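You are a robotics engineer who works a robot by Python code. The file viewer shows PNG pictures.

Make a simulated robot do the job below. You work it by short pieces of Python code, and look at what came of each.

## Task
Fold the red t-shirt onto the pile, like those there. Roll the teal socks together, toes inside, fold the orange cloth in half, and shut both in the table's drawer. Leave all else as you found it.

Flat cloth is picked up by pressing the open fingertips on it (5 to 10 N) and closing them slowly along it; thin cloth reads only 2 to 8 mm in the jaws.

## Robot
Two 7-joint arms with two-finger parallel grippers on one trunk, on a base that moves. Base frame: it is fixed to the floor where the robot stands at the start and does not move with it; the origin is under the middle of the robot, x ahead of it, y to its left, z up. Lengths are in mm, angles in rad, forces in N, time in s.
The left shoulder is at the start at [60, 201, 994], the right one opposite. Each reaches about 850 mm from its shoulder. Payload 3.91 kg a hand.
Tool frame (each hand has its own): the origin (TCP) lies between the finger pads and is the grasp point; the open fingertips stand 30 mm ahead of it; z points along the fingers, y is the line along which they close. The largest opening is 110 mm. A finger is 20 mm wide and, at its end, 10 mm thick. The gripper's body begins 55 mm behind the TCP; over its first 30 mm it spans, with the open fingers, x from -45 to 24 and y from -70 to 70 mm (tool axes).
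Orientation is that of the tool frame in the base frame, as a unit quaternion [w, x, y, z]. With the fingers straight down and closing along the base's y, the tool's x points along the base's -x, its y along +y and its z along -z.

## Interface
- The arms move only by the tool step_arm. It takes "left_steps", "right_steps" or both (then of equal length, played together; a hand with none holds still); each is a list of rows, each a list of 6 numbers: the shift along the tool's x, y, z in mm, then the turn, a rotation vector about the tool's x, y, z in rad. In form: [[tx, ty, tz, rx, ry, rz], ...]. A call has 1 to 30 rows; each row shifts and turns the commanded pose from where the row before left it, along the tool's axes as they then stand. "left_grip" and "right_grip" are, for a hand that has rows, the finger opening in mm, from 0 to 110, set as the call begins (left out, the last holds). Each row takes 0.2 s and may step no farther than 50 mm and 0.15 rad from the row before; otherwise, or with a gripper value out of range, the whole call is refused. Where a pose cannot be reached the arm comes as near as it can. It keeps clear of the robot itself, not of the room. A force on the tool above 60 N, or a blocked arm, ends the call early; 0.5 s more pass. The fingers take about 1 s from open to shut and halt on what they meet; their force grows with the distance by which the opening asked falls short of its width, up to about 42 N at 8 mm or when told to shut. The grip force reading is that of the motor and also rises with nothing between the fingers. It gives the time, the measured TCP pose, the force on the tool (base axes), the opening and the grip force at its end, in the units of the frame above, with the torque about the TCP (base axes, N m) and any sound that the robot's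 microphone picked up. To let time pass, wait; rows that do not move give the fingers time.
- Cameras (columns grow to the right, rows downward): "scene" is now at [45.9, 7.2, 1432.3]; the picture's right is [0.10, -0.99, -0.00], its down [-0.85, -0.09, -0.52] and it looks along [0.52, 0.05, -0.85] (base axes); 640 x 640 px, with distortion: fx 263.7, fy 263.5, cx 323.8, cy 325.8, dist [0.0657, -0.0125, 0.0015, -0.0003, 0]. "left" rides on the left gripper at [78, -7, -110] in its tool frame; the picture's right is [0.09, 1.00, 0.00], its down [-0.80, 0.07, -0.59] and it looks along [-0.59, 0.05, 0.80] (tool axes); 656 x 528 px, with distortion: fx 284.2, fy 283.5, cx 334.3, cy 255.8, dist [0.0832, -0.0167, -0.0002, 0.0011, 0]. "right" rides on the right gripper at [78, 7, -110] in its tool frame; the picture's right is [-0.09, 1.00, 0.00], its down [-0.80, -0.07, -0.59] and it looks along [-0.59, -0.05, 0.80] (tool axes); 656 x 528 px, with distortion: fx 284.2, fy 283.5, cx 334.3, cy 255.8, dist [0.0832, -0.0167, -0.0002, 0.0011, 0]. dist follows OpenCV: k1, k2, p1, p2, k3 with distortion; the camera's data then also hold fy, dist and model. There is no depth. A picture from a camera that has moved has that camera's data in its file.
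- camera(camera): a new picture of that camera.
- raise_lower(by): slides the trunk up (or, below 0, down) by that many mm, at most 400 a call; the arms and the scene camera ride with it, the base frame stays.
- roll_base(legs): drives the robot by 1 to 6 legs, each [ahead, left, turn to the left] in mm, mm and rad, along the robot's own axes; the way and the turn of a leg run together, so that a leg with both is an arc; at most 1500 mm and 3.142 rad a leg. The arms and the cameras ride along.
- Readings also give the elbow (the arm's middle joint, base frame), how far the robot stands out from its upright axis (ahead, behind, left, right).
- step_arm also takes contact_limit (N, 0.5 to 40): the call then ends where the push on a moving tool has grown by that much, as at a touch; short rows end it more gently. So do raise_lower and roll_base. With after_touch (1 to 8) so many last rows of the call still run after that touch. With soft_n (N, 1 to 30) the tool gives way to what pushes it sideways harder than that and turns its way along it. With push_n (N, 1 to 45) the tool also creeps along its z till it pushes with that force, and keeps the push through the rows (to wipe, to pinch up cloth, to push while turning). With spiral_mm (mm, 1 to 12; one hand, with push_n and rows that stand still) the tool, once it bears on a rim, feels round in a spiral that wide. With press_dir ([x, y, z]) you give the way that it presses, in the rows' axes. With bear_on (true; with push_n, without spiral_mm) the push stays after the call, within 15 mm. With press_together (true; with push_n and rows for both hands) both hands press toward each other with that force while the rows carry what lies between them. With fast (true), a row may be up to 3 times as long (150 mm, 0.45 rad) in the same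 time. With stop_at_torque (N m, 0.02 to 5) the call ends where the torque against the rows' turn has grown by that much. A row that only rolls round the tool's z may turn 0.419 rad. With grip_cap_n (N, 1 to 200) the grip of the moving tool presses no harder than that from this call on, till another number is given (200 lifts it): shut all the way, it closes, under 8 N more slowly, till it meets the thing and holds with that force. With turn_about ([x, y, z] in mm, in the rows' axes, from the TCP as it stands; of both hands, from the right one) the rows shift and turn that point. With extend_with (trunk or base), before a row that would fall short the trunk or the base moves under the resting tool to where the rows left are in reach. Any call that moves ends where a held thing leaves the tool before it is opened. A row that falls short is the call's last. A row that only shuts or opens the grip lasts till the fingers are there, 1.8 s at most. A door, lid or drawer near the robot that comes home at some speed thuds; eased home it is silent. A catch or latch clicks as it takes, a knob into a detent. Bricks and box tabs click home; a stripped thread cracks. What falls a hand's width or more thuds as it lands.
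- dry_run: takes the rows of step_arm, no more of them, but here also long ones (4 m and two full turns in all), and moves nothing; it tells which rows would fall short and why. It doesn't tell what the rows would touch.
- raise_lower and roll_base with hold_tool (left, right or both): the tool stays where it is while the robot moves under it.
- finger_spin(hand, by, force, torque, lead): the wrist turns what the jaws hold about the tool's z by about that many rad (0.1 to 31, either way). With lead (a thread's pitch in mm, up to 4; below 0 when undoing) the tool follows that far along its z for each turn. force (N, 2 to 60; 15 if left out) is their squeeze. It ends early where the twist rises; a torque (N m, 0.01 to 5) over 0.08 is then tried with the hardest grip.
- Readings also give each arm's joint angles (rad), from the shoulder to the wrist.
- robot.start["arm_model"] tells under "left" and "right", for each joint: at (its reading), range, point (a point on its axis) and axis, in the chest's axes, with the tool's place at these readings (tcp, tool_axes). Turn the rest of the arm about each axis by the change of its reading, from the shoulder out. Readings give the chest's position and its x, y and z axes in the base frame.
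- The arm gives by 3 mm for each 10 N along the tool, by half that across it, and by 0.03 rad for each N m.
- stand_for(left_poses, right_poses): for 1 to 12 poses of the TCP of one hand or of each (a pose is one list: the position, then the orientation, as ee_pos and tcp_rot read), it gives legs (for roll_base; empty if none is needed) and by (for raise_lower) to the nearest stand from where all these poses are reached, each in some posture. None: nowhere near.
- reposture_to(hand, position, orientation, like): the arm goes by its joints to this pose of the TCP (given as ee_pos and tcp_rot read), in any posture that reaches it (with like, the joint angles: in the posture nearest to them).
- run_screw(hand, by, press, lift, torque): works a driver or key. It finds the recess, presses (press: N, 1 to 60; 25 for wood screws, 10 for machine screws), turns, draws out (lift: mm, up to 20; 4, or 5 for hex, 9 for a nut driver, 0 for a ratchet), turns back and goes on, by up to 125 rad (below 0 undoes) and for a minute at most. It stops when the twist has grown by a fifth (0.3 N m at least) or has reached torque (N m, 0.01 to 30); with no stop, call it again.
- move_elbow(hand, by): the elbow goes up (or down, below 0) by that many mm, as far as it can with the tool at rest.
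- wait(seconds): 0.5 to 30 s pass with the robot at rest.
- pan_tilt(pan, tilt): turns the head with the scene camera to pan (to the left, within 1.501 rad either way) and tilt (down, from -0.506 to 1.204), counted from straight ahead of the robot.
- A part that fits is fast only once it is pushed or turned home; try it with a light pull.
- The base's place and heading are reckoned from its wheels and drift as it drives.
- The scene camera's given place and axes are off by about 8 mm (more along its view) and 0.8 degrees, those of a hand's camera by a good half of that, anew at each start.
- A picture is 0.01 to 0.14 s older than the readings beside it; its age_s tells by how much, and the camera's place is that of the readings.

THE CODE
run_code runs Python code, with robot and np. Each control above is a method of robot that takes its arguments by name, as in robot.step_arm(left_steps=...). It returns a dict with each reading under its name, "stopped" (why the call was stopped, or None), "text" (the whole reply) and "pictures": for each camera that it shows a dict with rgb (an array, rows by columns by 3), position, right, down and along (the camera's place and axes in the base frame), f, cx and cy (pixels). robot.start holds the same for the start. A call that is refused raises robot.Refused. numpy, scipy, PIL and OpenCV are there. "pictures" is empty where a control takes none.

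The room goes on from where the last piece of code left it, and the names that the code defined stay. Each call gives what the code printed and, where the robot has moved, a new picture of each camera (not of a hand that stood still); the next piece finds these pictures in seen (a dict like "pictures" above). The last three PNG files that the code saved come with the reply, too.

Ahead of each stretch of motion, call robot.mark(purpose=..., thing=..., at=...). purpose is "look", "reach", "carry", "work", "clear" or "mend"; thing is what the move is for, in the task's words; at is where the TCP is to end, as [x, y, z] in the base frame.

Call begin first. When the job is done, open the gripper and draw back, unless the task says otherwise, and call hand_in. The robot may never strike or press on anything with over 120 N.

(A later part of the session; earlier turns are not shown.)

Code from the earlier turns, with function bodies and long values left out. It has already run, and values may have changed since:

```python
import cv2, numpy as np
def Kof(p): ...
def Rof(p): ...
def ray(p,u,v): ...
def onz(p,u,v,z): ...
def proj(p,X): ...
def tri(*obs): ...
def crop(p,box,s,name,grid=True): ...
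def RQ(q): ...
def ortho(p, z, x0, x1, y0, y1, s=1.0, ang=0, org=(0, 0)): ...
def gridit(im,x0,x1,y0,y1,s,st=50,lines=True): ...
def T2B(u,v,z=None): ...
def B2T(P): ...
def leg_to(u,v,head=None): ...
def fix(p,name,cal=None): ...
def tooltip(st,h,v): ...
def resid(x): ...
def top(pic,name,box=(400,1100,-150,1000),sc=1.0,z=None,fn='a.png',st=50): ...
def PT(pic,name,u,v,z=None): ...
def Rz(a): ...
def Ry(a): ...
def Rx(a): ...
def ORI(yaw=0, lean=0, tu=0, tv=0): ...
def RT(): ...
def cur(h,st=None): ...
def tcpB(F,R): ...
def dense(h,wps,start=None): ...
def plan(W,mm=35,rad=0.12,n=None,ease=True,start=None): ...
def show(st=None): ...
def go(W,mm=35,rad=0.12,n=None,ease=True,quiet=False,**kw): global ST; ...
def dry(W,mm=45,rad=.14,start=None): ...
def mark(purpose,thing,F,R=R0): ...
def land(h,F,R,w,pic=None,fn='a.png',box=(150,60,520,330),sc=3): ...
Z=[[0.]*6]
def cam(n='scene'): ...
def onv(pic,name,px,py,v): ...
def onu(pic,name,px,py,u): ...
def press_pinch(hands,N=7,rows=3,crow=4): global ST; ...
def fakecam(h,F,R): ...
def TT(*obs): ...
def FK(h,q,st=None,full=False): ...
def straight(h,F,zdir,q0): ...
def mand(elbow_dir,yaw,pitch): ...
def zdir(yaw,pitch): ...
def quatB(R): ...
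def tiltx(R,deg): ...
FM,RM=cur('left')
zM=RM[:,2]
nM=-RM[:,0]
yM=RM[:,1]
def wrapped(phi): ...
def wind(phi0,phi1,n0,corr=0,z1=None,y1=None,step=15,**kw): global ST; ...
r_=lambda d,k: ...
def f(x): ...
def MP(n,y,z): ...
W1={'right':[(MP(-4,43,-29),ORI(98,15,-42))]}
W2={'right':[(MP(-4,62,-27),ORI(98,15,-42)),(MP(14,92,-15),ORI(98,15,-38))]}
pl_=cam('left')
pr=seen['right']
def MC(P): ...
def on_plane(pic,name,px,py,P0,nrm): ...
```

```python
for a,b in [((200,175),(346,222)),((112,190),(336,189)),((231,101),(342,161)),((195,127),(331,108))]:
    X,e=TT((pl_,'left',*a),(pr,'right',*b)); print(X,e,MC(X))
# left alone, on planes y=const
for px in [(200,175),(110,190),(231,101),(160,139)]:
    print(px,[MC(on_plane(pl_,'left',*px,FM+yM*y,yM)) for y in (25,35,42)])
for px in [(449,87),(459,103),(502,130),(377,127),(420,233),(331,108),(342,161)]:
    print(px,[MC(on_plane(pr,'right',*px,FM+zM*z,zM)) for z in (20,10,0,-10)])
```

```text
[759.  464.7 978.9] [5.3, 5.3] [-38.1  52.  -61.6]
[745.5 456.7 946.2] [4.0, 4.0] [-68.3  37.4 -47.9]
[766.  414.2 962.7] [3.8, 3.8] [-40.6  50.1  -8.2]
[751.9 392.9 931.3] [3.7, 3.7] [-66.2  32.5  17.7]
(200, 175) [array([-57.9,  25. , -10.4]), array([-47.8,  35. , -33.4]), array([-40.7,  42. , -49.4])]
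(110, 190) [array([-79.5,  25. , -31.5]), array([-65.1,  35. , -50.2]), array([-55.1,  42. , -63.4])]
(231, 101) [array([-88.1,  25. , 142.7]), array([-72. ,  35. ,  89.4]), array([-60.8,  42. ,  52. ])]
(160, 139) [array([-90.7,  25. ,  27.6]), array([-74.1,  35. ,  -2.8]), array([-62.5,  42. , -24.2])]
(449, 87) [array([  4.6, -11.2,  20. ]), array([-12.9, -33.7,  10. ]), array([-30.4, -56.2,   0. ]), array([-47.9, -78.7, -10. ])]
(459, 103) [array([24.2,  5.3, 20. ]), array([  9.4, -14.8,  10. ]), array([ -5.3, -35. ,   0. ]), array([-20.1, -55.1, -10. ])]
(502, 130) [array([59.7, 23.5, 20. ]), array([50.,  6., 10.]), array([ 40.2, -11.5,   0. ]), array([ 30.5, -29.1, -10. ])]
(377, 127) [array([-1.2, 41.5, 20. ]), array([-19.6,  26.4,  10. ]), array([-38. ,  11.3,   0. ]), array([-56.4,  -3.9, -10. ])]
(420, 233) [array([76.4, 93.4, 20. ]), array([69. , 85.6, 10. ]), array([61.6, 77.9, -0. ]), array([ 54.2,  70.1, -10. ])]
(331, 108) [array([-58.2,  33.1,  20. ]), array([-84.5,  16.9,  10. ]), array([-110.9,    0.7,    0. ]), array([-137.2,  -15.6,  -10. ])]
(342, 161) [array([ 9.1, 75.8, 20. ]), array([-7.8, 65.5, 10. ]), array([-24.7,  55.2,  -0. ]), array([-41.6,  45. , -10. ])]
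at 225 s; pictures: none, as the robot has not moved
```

```python
def RR(t): # right hand square to the mandrel, tilted t deg about the mandrel axis (neg: tips toward -u)
    zt=-nM*np.cos(np.radians(t))+yM*np.sin(np.radians(t)); xt=zM/np.linalg.norm(zM); zt=zt-xt*(zt@xt); zt/=np.linalg.norm(zt)
    return np.stack([xt,np.cross(zt,xt),zt],1)
print(RR(0).round(2), ORI(98,15).round(2), yM.round(3), nM.round(3))
W={'right':[(MP(34,56,-11),RR(-25)),(MP(42,22,-9),RR(-12)),(MP(28,5,-8),RR(-3)),(MP(-3,3,-8),RR(0))]}
dry(W)
crop(seen['scene'],(330,260,440,360),8,'c.png')
```

```text
[[ 0.17 -0.98 -0.05]
 [-0.95 -0.18  0.25]
 [-0.26  0.   -0.97]] [[ 0.13 -0.99 -0.04]
 [-0.96 -0.14  0.26]
 [-0.26  0.   -0.97]] [ 0.984  0.176 -0.003] [ 0.048 -0.254  0.966]
7 every row is in reach
at 227 s; pictures: scene, c.png
```

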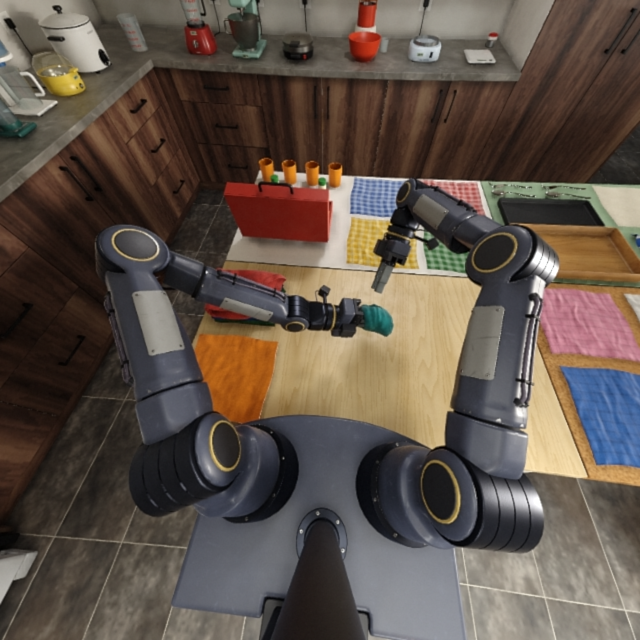

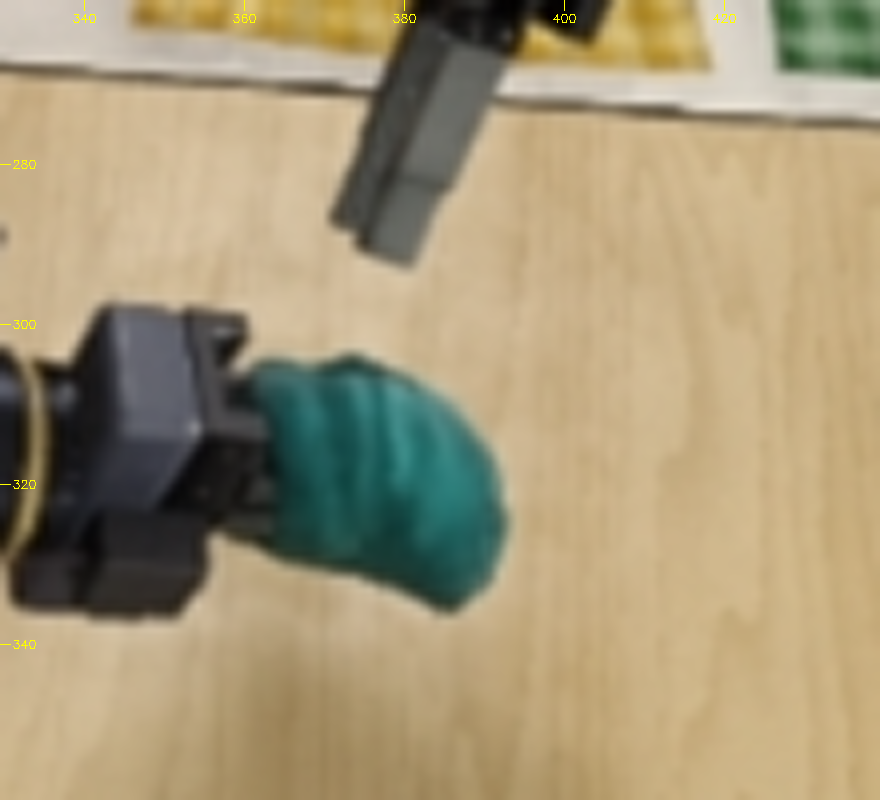

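```python
mark('reach','teal socks',*W['right'][-1])
go(W,mm=20,rad=0.09,right_grip=100)
pl_=cam('left'); pr=cam('right')
crop(pl_,(100,0,560,380),2.2,'b.png')
crop(pr,(190,90,480,330),3.5,'a.png')
```

```text
left tip [721.3 387.6 999.8] z [ 0.17 -0.95 -0.26] y [ 0.05 -0.25  0.97] w 4.1 gf 17.6 F [-0.1 -0.3  0.7] q [ 0.39  1.11  0.69  2.03 -1.48 -0.35 -1.59]
right tip [721.2 396.1 998.5] z [-0.05  0.25 -0.97] y [-0.98 -0.18  0.01] w 99.9 gf 0.1 F [ 0.2  0.1 -0.4] q [ 0.06  0.52  0.3   1.88 -0.31  0.85 -1.33]
t 230.1 stopped None base [296.853 500.904  -0.396] trunk [-584.0, 6.0]
["right joints allow a turn about the tool's z of: [5.585, -2.269]"]
at 230 s; pictures: scene, right, b.png, a.png
```

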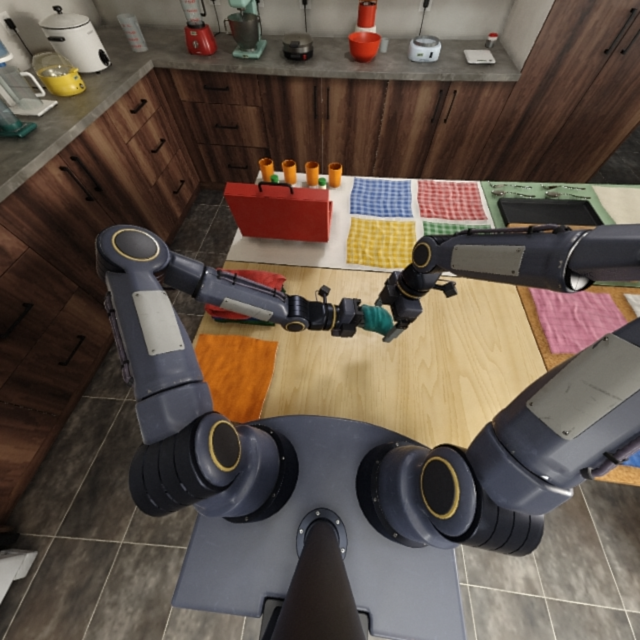

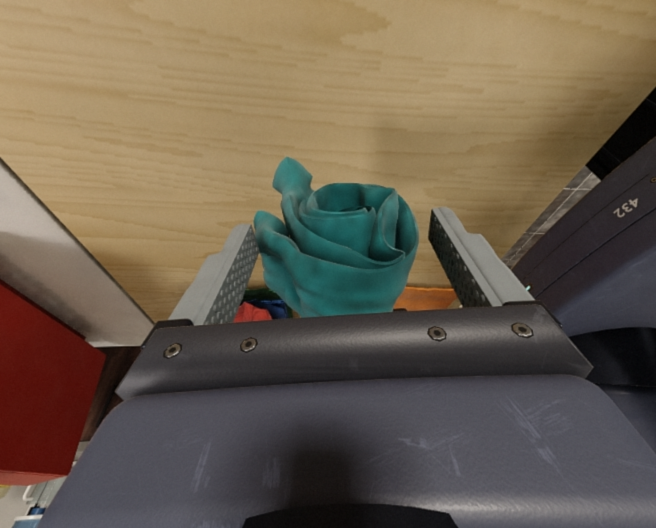

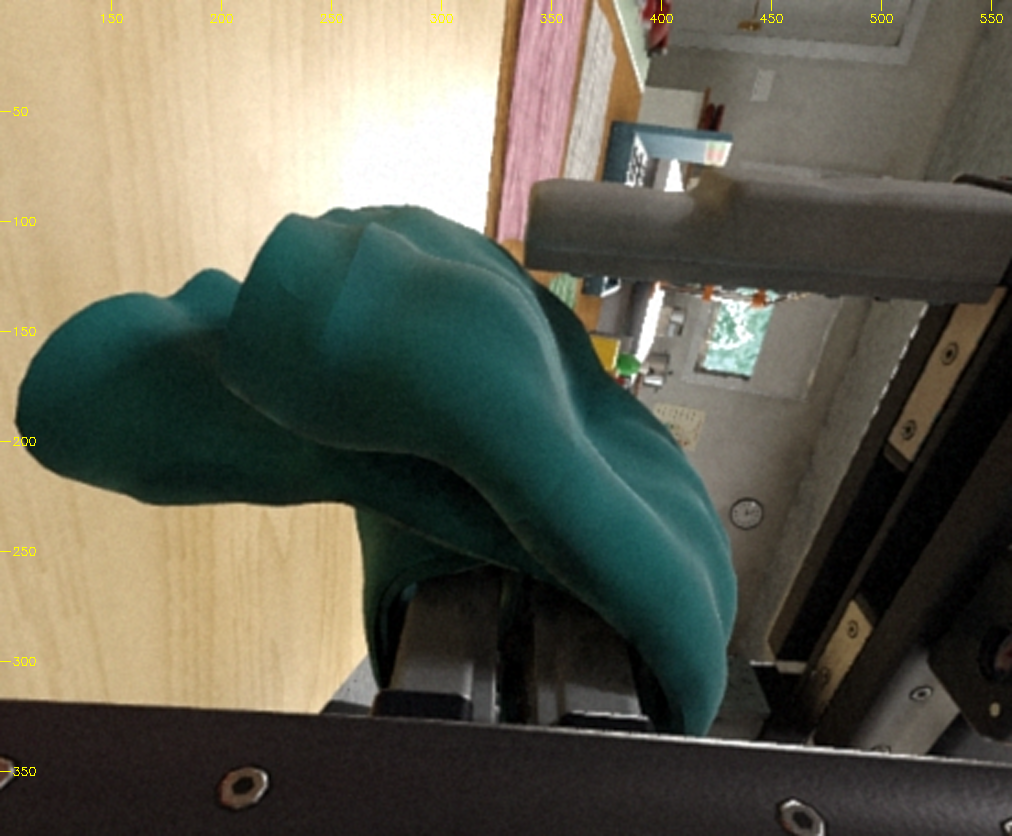

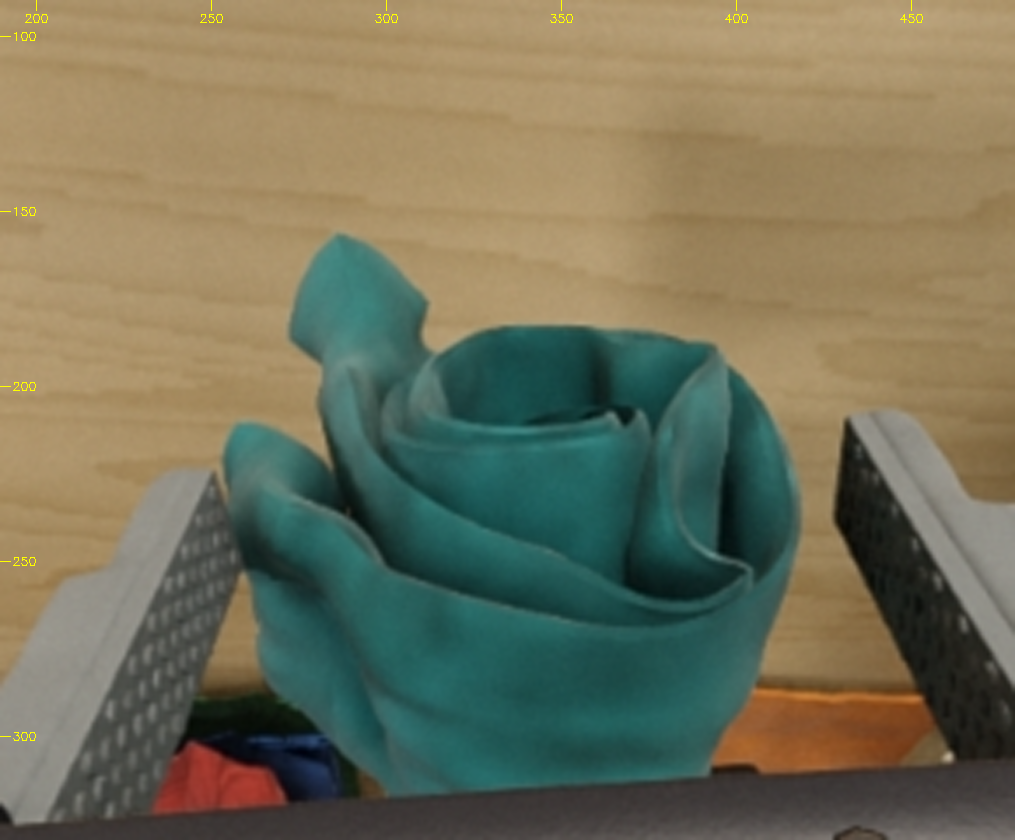

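```python
mark('reach','teal socks',MP(-6,1,-11),RR(0))
go({'right':[(MP(-6,1,-11),RR(0))]},n=4,right_grip=36,grip_cap_n=3)
pr=cam('right'); crop(pr,(230,130,440,330),4,'a.png')
pl_=cam('left'); crop(pl_,(100,0,560,380),2.2,'b.png')
```

```text
left tip [721.2 387.6 999.8] z [ 0.17 -0.95 -0.26] y [ 0.05 -0.25  0.97] w 4.1 gf 17.4 F [-0.3  0.1  0.7] q [ 0.39  1.11  0.69  2.03 -1.48 -0.35 -1.59]
right tip [719.6 399.4 997.8] z [-0.05  0.25 -0.97] y [-0.99 -0.17  0.  ] w 87.0 gf 0.1 F [ 0.3 -0.1 -0.4] q [ 0.06  0.52  0.3   1.89 -0.31  0.84 -1.31]
t 231.3 stopped None base [296.853 500.904  -0.396] trunk [-584.0, 6.0]
["right joints allow a turn about the tool's z of: [5.411, -2.269]"]
at 233 s; pictures: scene, right, a.png, b.png
```

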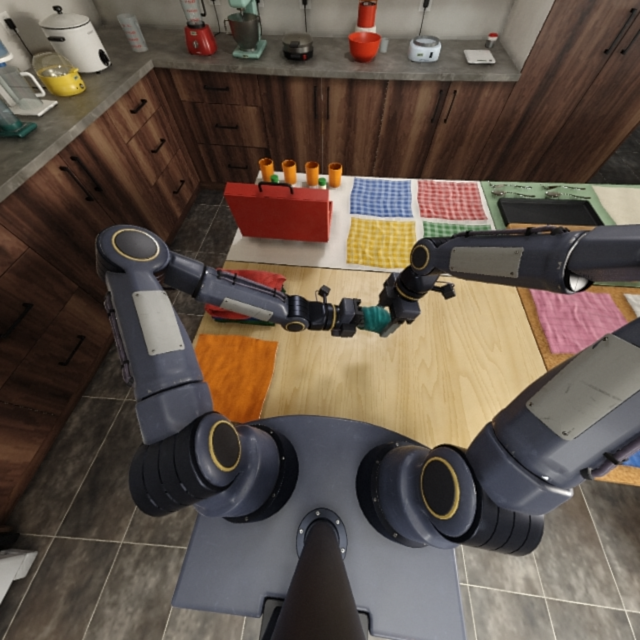

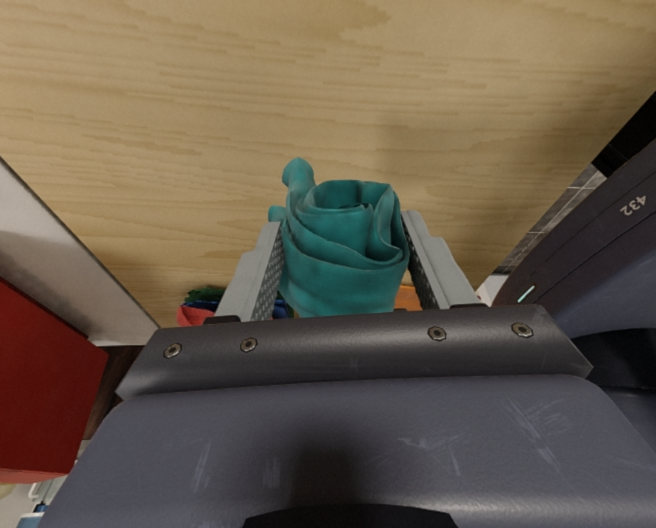

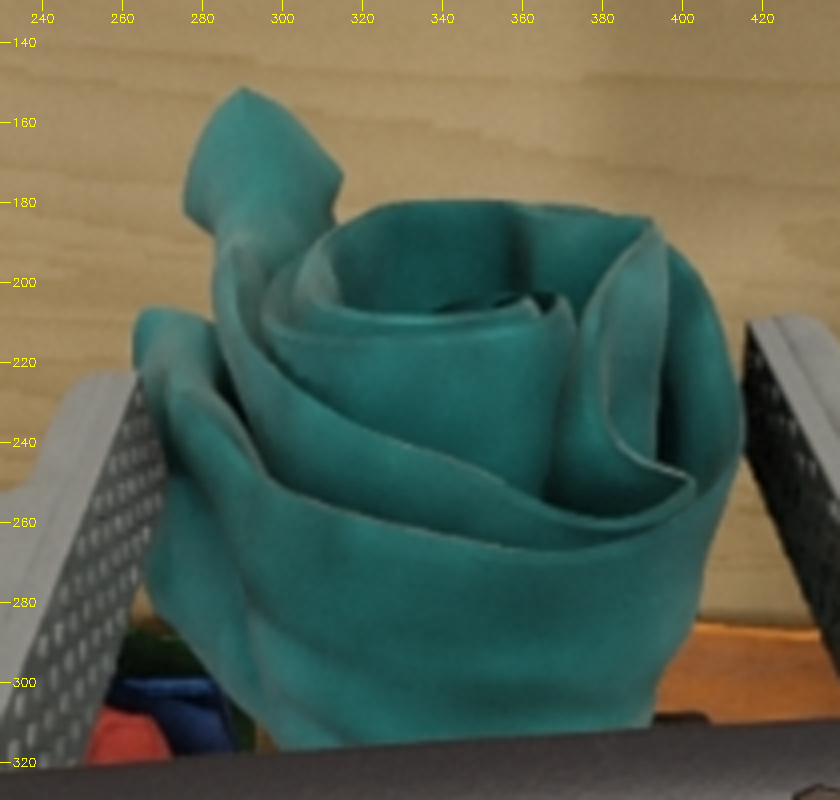

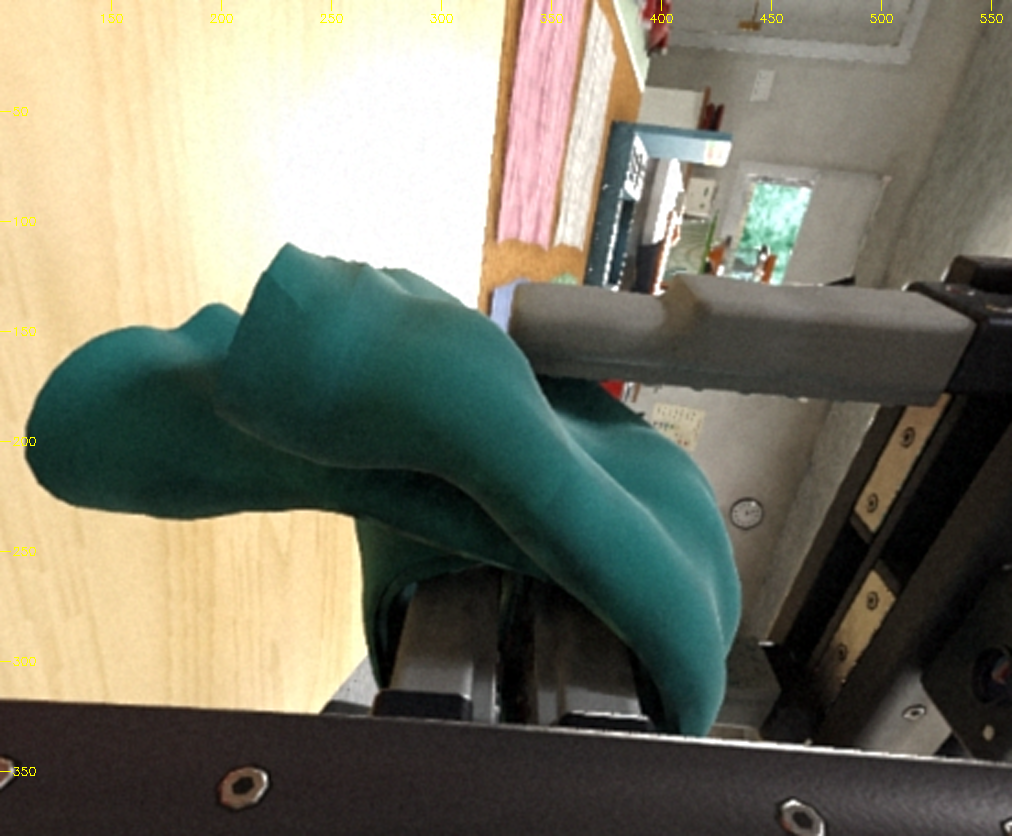

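```python
ST=robot.wait(seconds=2.5); show()
pr=cam('right'); crop(pr,(230,130,440,330),4,'a.png')
pl_=cam('left'); crop(pl_,(100,0,560,380),2.2,'b.png')
```

```text
left tip [721.  387.7 999.8] z [ 0.16 -0.95 -0.26] y [ 0.05 -0.25  0.97] w 4.1 gf 17.7 F [-0.9  0.2  0.8] q [ 0.39  1.11  0.69  2.03 -1.48 -0.35 -1.59]
right tip [719.4 399.3 996.9] z [-0.04  0.25 -0.97] y [-0.99 -0.17  0.  ] w 42.9 gf 1.9 F [ 1.1 -0.2 -0.3] q [ 0.06  0.52  0.3   1.9  -0.31  0.83 -1.31]
t 235.8 stopped None base [296.853 500.904  -0.396] trunk [-584.0, 6.0]
at 237 s; pictures: scene, right, a.png, b.png
```

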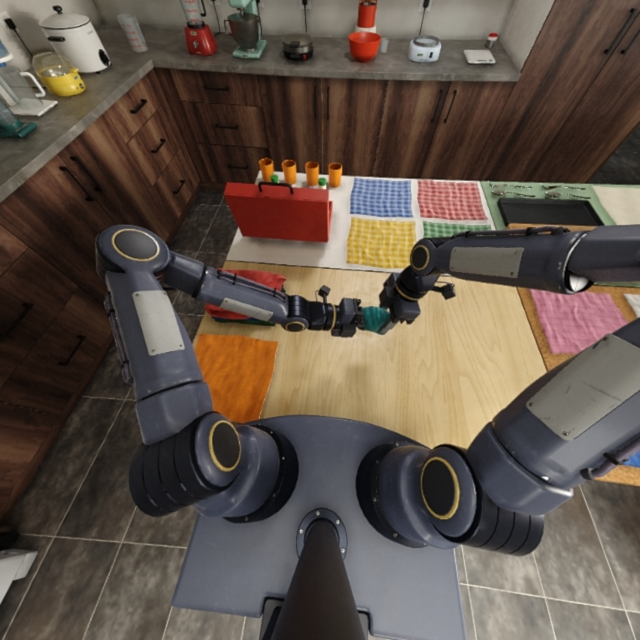

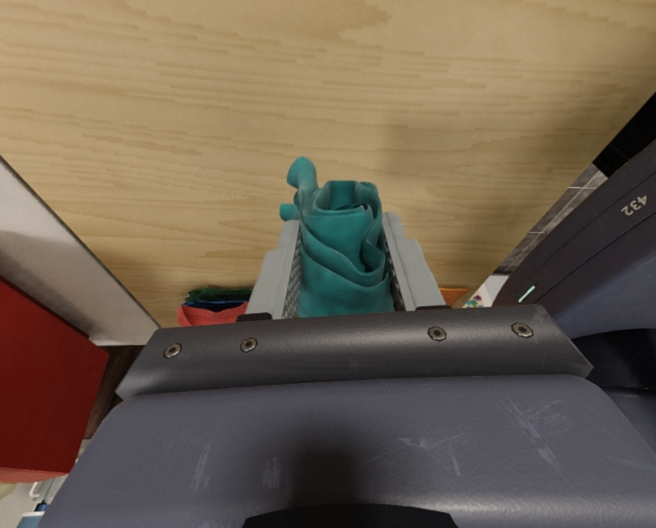

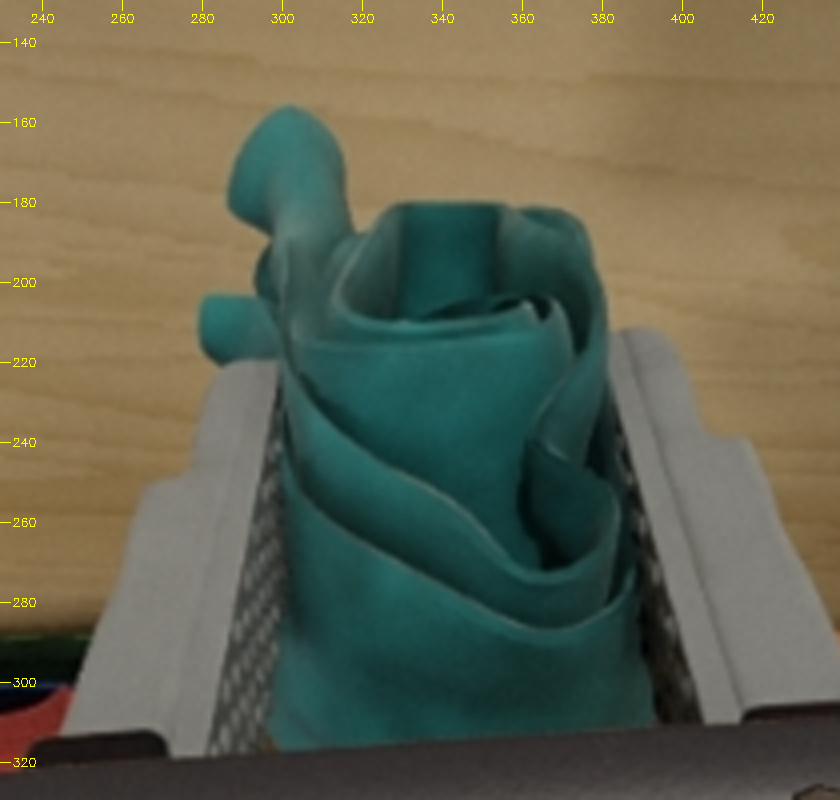

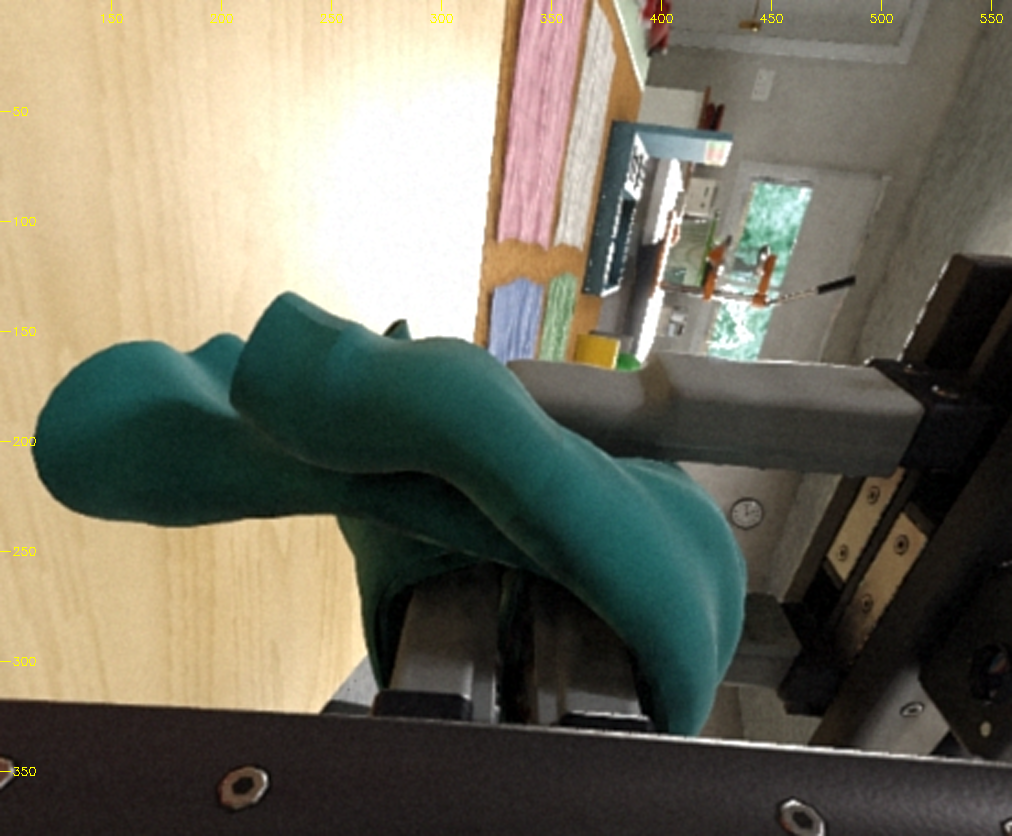

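```python
Fl,Rl=cur('left')
mark('clear','teal socks',Fl-22*Rl[:,2],Rl)
ST=robot.step_arm(left_steps=Z+[[0,0,-2,0,0,0]]+[[0,0,-5,0,0,0]]*4,left_grip=10); show()
pr=cam('right'); crop(pr,(230,130,440,330),4,'a.png')
pl_=cam('left'); crop(pl_,(100,0,560,380),2.2,'b.png')
```

```text
left tip [ 717.   407.7 1005.8] z [ 0.16 -0.95 -0.26] y [ 0.04 -0.26  0.97] w 9.6 gf 0.0 F [ 0.6 -1.4 -0.6] q [ 0.43  1.06  0.68  2.07 -1.57 -0.38 -1.52]
right tip [719.2 399.5 997.3] z [-0.05  0.26 -0.97] y [-0.99 -0.17  0.  ] w 37.0 gf 1.1 F [-0.3  1.5  0.6] q [ 0.06  0.52  0.3   1.9  -0.3   0.83 -1.31]
t 238.5 stopped None base [296.853 500.904  -0.396] trunk [-584.0, 6.0]
["left joints allow a turn about the tool's z of: [2.618, -4.363]"]
at 240 s; pictures: scene, right, left, a.png, b.png
```

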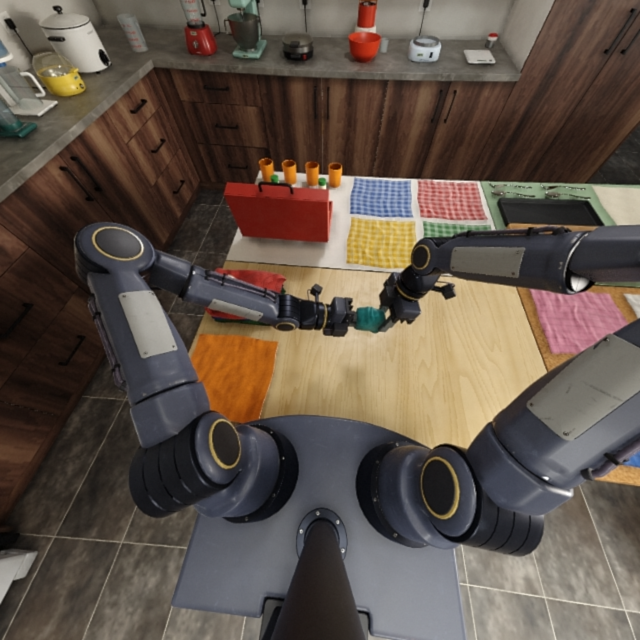

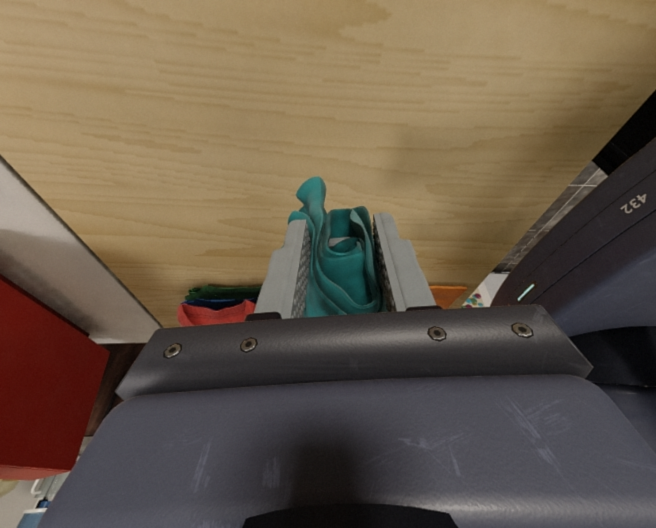

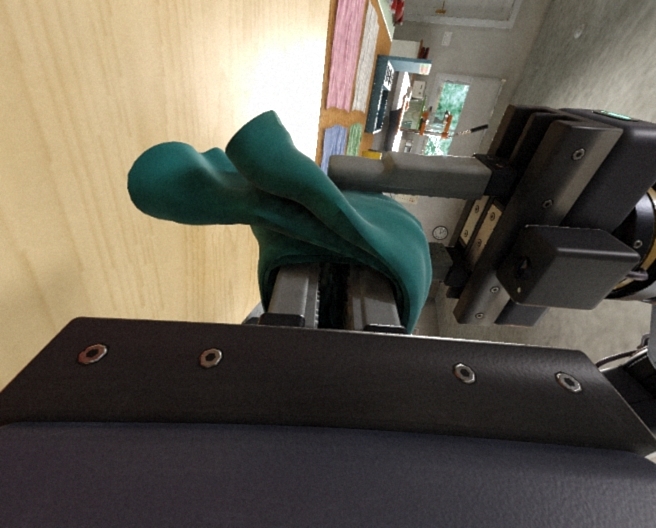

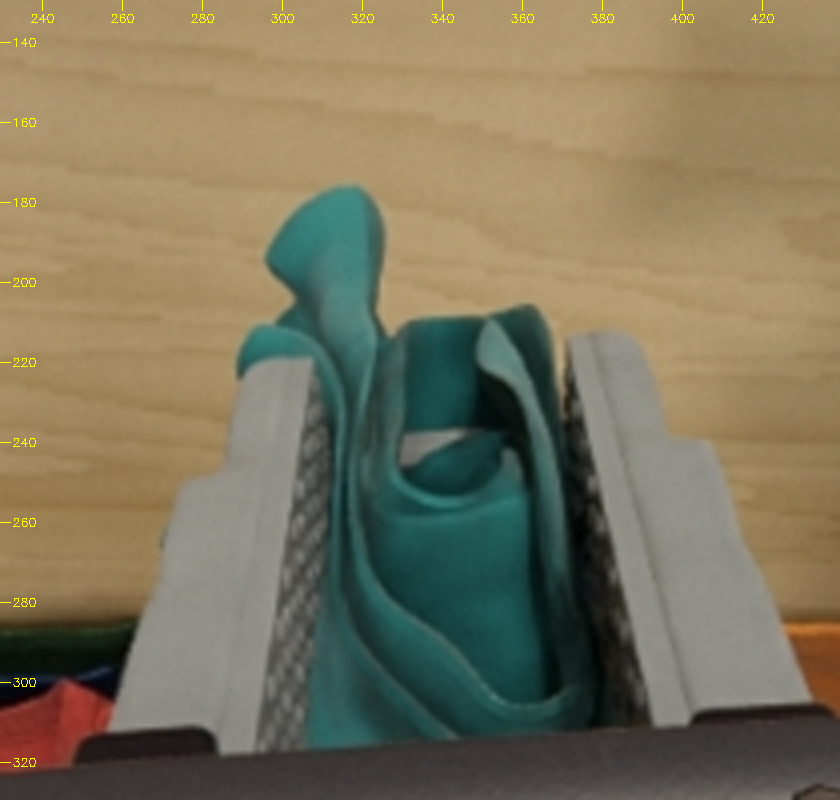

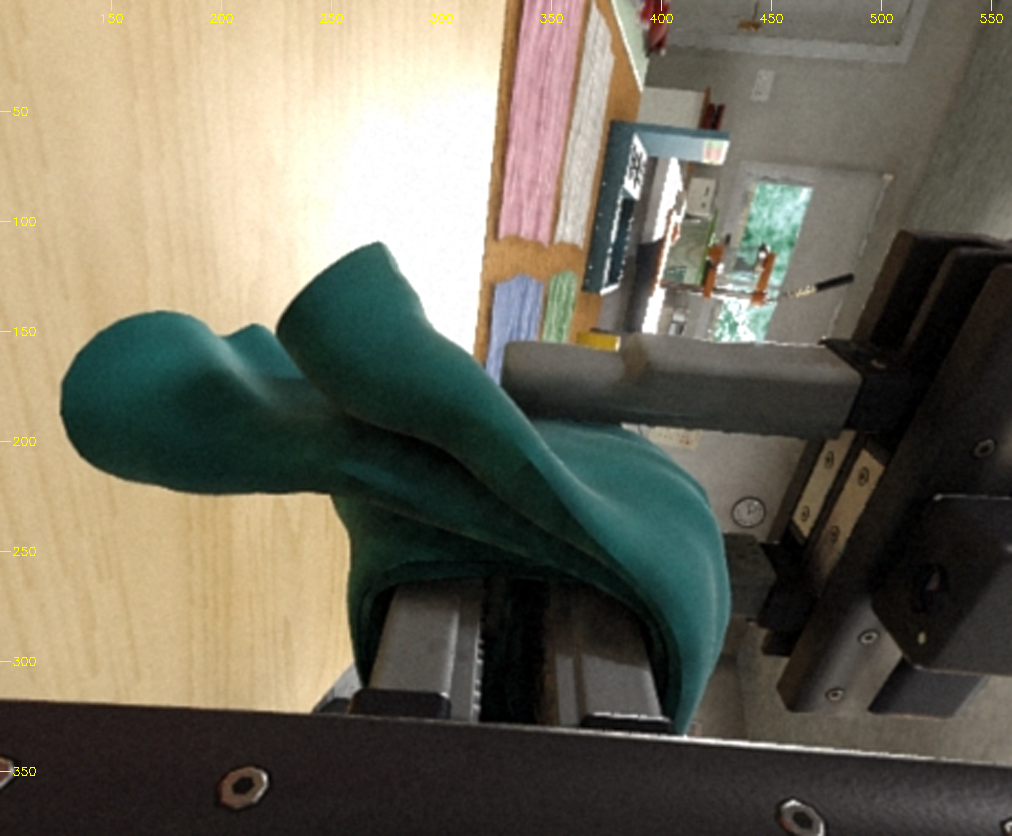

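```python
for px in [(340,257),(340,209),(352,212),(322,215),(345,238)]:
    print(px,[MC(on_plane(pr,'right',*px,FM+nM*n,nM)) for n in (22,15,0,-15,-22)])
Fl,Rl=cur('left')
mark('work','teal socks',Fl-5*Rl[:,2],Rl)
ST=robot.step_arm(left_steps=Z,left_grip=14); show()
ST=robot.step_arm(left_steps=Z,left_grip=8); show()
pr=cam('right'); crop(pr,(230,130,440,330),4,'a.png')
pl_=cam('left'); crop(pl_,(100,60,560,380),2.2,'b.png')
```

```text
(340, 257) [array([22. ,  2.4, -8.5]), array([ 15. ,   2.8, -13.7]), array([  0. ,   3.7, -25. ]), array([-15. ,   4.6, -36.2]), array([-22. ,   5. , -41.4])]
(340, 209) [array([22. ,  0.2, 18. ]), array([15. ,  0.5, 14.4]), array([-0. ,  1. ,  6.7]), array([-15. ,   1.5,  -1.1]), array([-22. ,   1.8,  -4.7])]
(352, 212) [array([22. , -4.9, 16.1]), array([15. , -4.9, 12.3]), array([-0. , -5.1,  4.3]), array([-15. ,  -5.2,  -3.7]), array([-22. ,  -5.3,  -7.4])]
(322, 215) [array([22. ,  8.7, 15.8]), array([15. ,  9.5, 12.1]), array([-0. , 11.1,  4.1]), array([-15. ,  12.7,  -4. ]), array([-22. ,  13.4,  -7.7])]
(345, 238) [array([22. , -0.8,  2.6]), array([15. , -0.6, -2. ]), array([ -0. ,  -0.2, -11.8]), array([-15. ,   0.2, -21.5]), array([-22. ,   0.4, -26.1])]
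left tip [ 717.4  408.4 1005.6] z [ 0.16 -0.95 -0.26] y [ 0.04 -0.25  0.97] w 12.2 gf 0.0 F [-0.2 -1.5 -0.6] q [ 0.43  1.05  0.68  2.07 -1.58 -0.38 -1.5 ]
right tip [719.5 399.8 997.8] z [-0.04  0.26 -0.96] y [-0.99 -0.17 -0.  ] w 36.3 gf 1.6 F [0.5 1.6 0.8] q [ 0.06  0.52  0.3   1.9  -0.3   0.83 -1.31]
t 241.1 stopped None base [296.853 500.904  -0.396] trunk [-584.0, 6.0]
["left joints allow a turn about the tool's z of: [2.618, -4.363]"]
left tip [ 717.2  408.3 1005.7] z [ 0.16 -0.95 -0.26] y [ 0.05 -0.26  0.97] w 8.1 gf 0.1 F [-0.1 -0.2 -0.1] q [ 0.43  1.05  0.68  2.07 -1.59 -0.38 -1.49]
right tip [719.3 399.5 997.8] z [-0.05  0.26 -0.96] y [-0.99 -0.17  0.  ] w 36.3 gf 1.7 F [0.3 0.2 0.2] q [ 0.06  0.52  0.3   1.9  -0.3   0.83 -1.31]
t 242.4 stopped None base [296.853 500.904  -0.396] trunk [-584.0, 6.0]
["left joints allow a turn about the tool's z of: [2.618, -4.363]"]
at 243 s; pictures: scene, a.png, b.png
```

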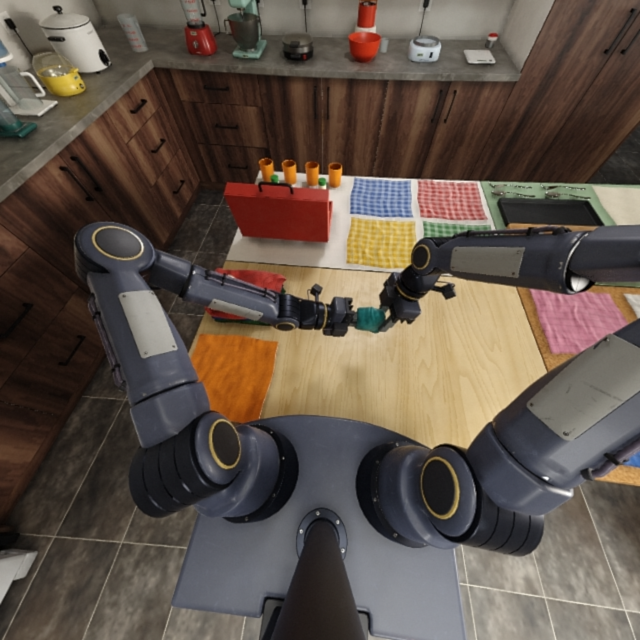

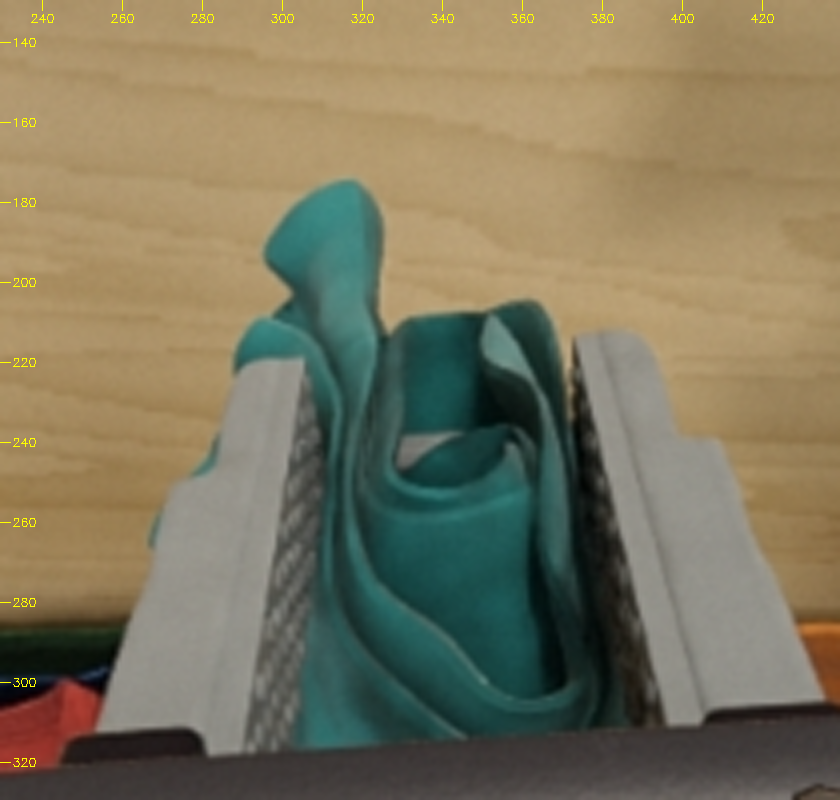

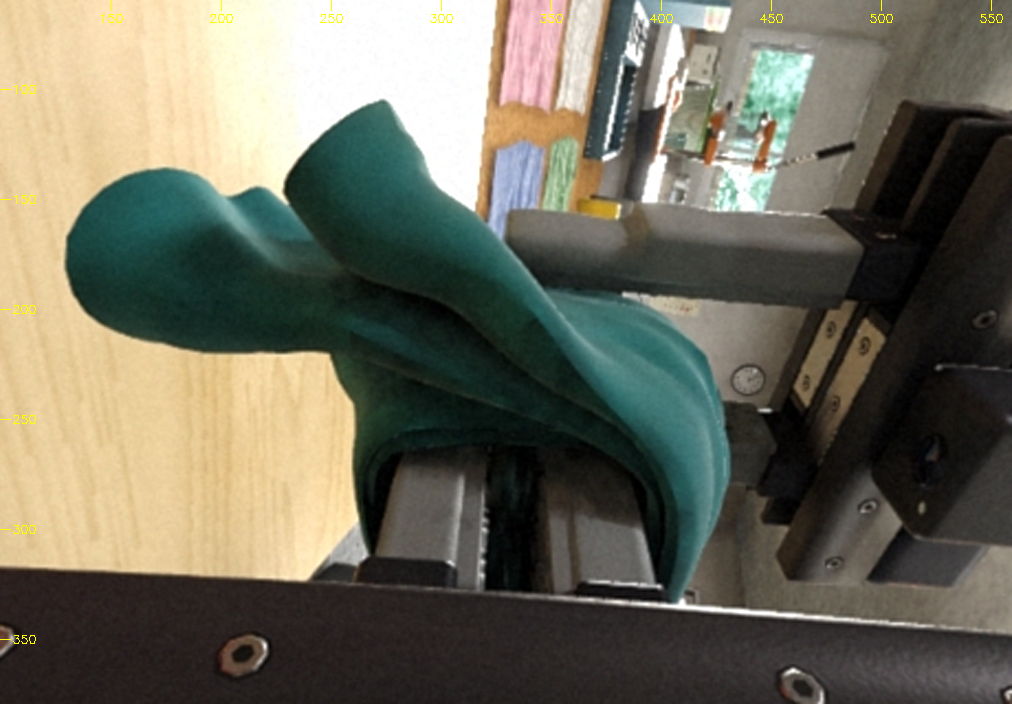

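```python
Fl,Rl=cur('left')
mark('work','teal socks',Fl-6*Rl[:,2],Rl)
ST=robot.step_arm(left_steps=[[0,0,-2,0,0,0]]*3+Z*4,right_steps=Z*7,right_grip=0,grip_cap_n=7); show()
pr=cam('right'); crop(pr,(230,130,440,330),4,'a.png')
pl_=cam('left'); crop(pl_,(100,60,560,380),2.2,'b.png')
```

```text
left tip [ 716.2  414.5 1007.1] z [ 0.16 -0.95 -0.26] y [ 0.05 -0.26  0.97] w 8.1 gf 0.1 F [-1.3  1.7  0.1] q [ 0.44  1.03  0.67  2.08 -1.61 -0.39 -1.46]
right tip [719.9 399.3 997. ] z [-0.04  0.25 -0.97] y [-0.99 -0.17 -0.  ] w 26.3 gf 4.5 F [ 1.1 -1.6 -0.2] q [ 0.06  0.52  0.3   1.9  -0.31  0.83 -1.31]
t 244.7 stopped None base [296.853 500.904  -0.396] trunk [-584.0, 6.0]
["left joints allow a turn about the tool's z of: [2.618, -4.363]", "right joints allow a turn about the tool's z of: [5.411, -2.269]"]
at 245 s; pictures: scene, right, left, a.png, b.png
```

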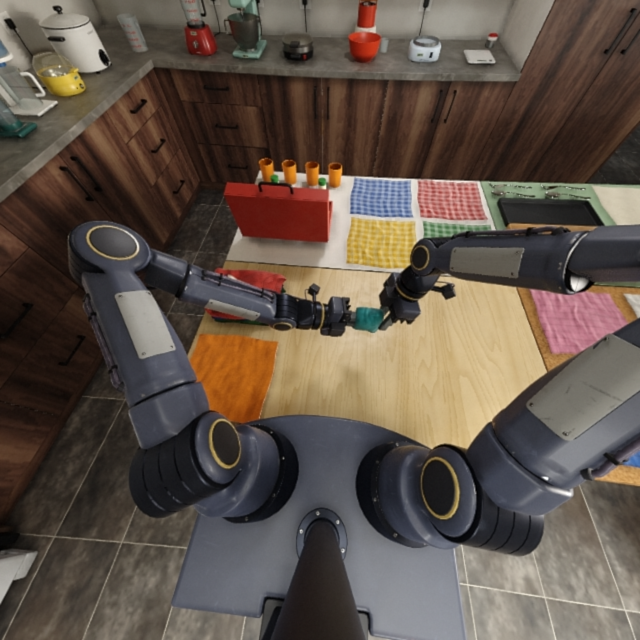

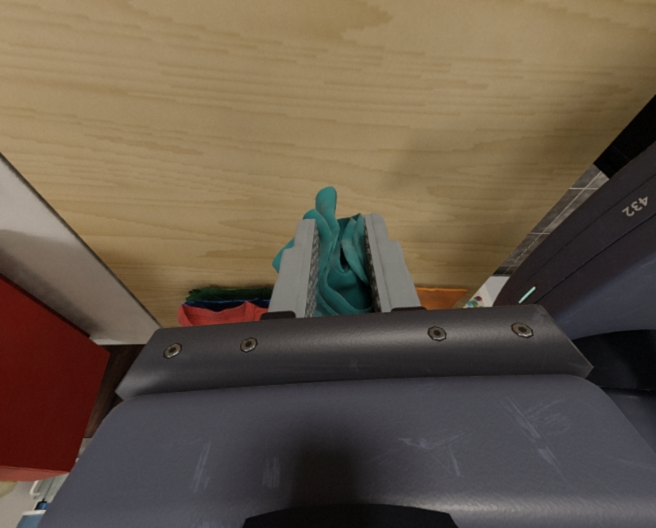

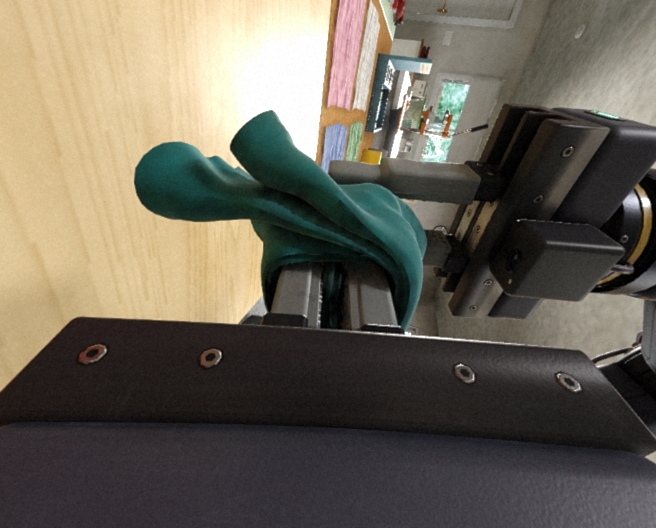

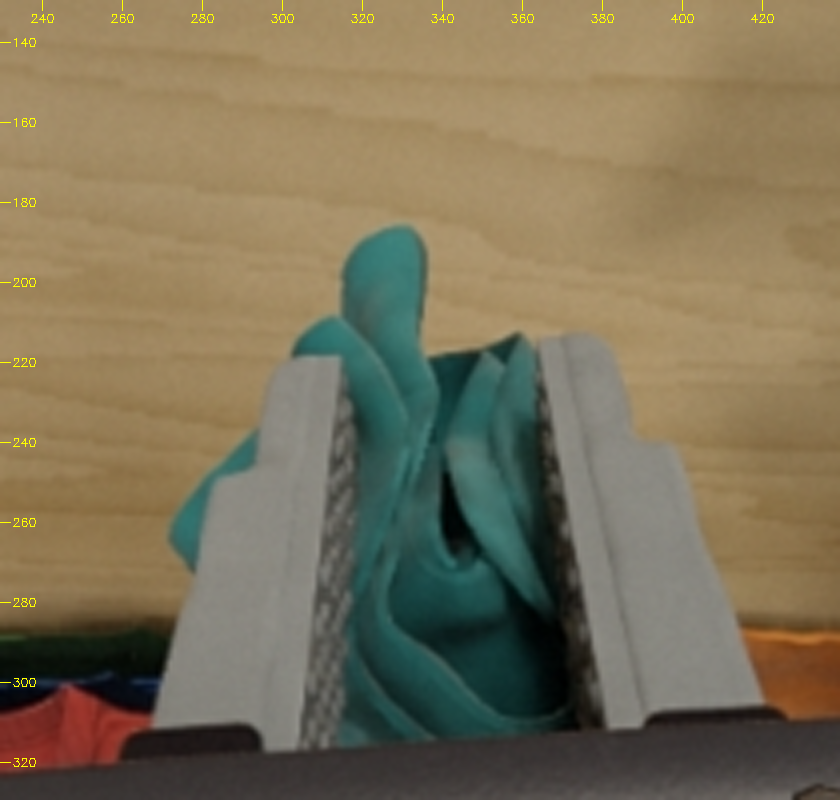

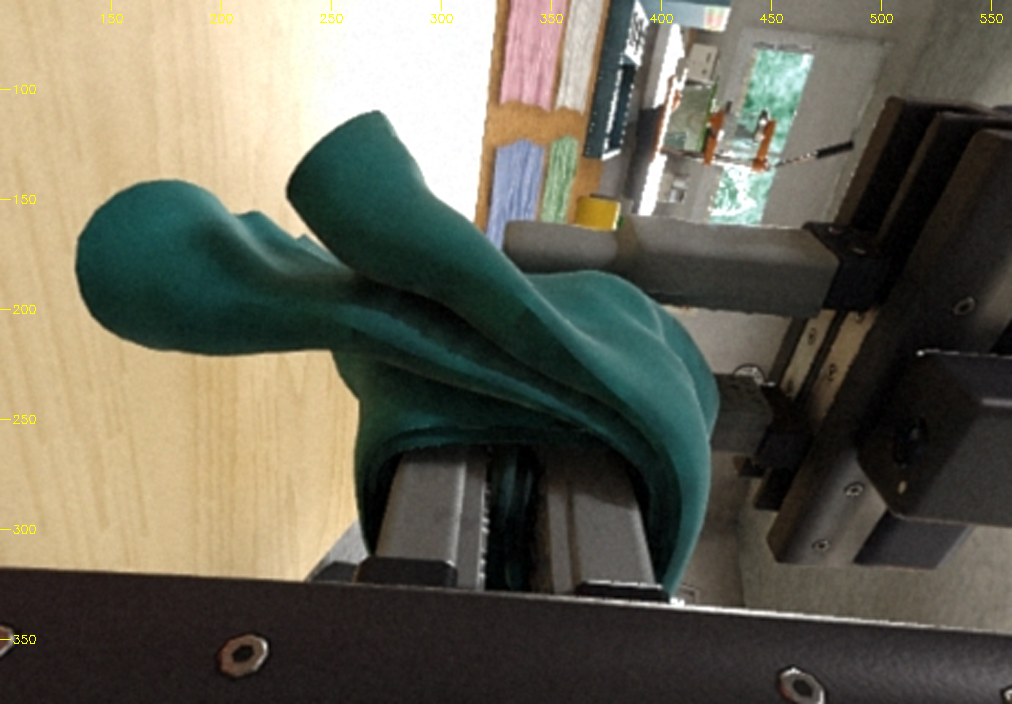

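```python
Fl,Rl=cur('left')
mark('work','teal socks',Fl-10*Rl[:,2],Rl)
ST=robot.step_arm(left_steps=[[0,0,-1.25,0,0,0]]*8); show()
pr=cam('right'); crop(pr,(230,130,440,330),4,'a.png')
pl_=cam('left'); crop(pl_,(100,60,560,380),2.2,'b.png')
```

```text
left tip [ 714.9  423.3 1010.1] z [ 0.16 -0.95 -0.26] y [ 0.04 -0.26  0.97] w 8.1 gf 0.1 F [-0.1 -0.2  0.6] q [ 0.45  1.01  0.66  2.09 -1.65 -0.41 -1.42]
right tip [719.2 399.4 997.5] z [-0.04  0.25 -0.97] y [-0.99 -0.17 -0.  ] w 3.7 gf 0.4 F [ 0.4  0.5 -0.4] q [ 0.06  0.52  0.3   1.9  -0.31  0.83 -1.31]
t 246.9 stopped stopped in row 8 (right hand): the held thing left the tool; the commanded pose is now the measured one base [296.853 500.904  -0.396] trunk [-584.0, 6.0]
["left joints allow a turn about the tool's z of: [2.618, -4.363]", 'stopped in row 8 (right hand): the held thing left the tool; the commanded pose is now the measured one']
at 248 s; pictures: scene, right, left, a.png, b.png
```

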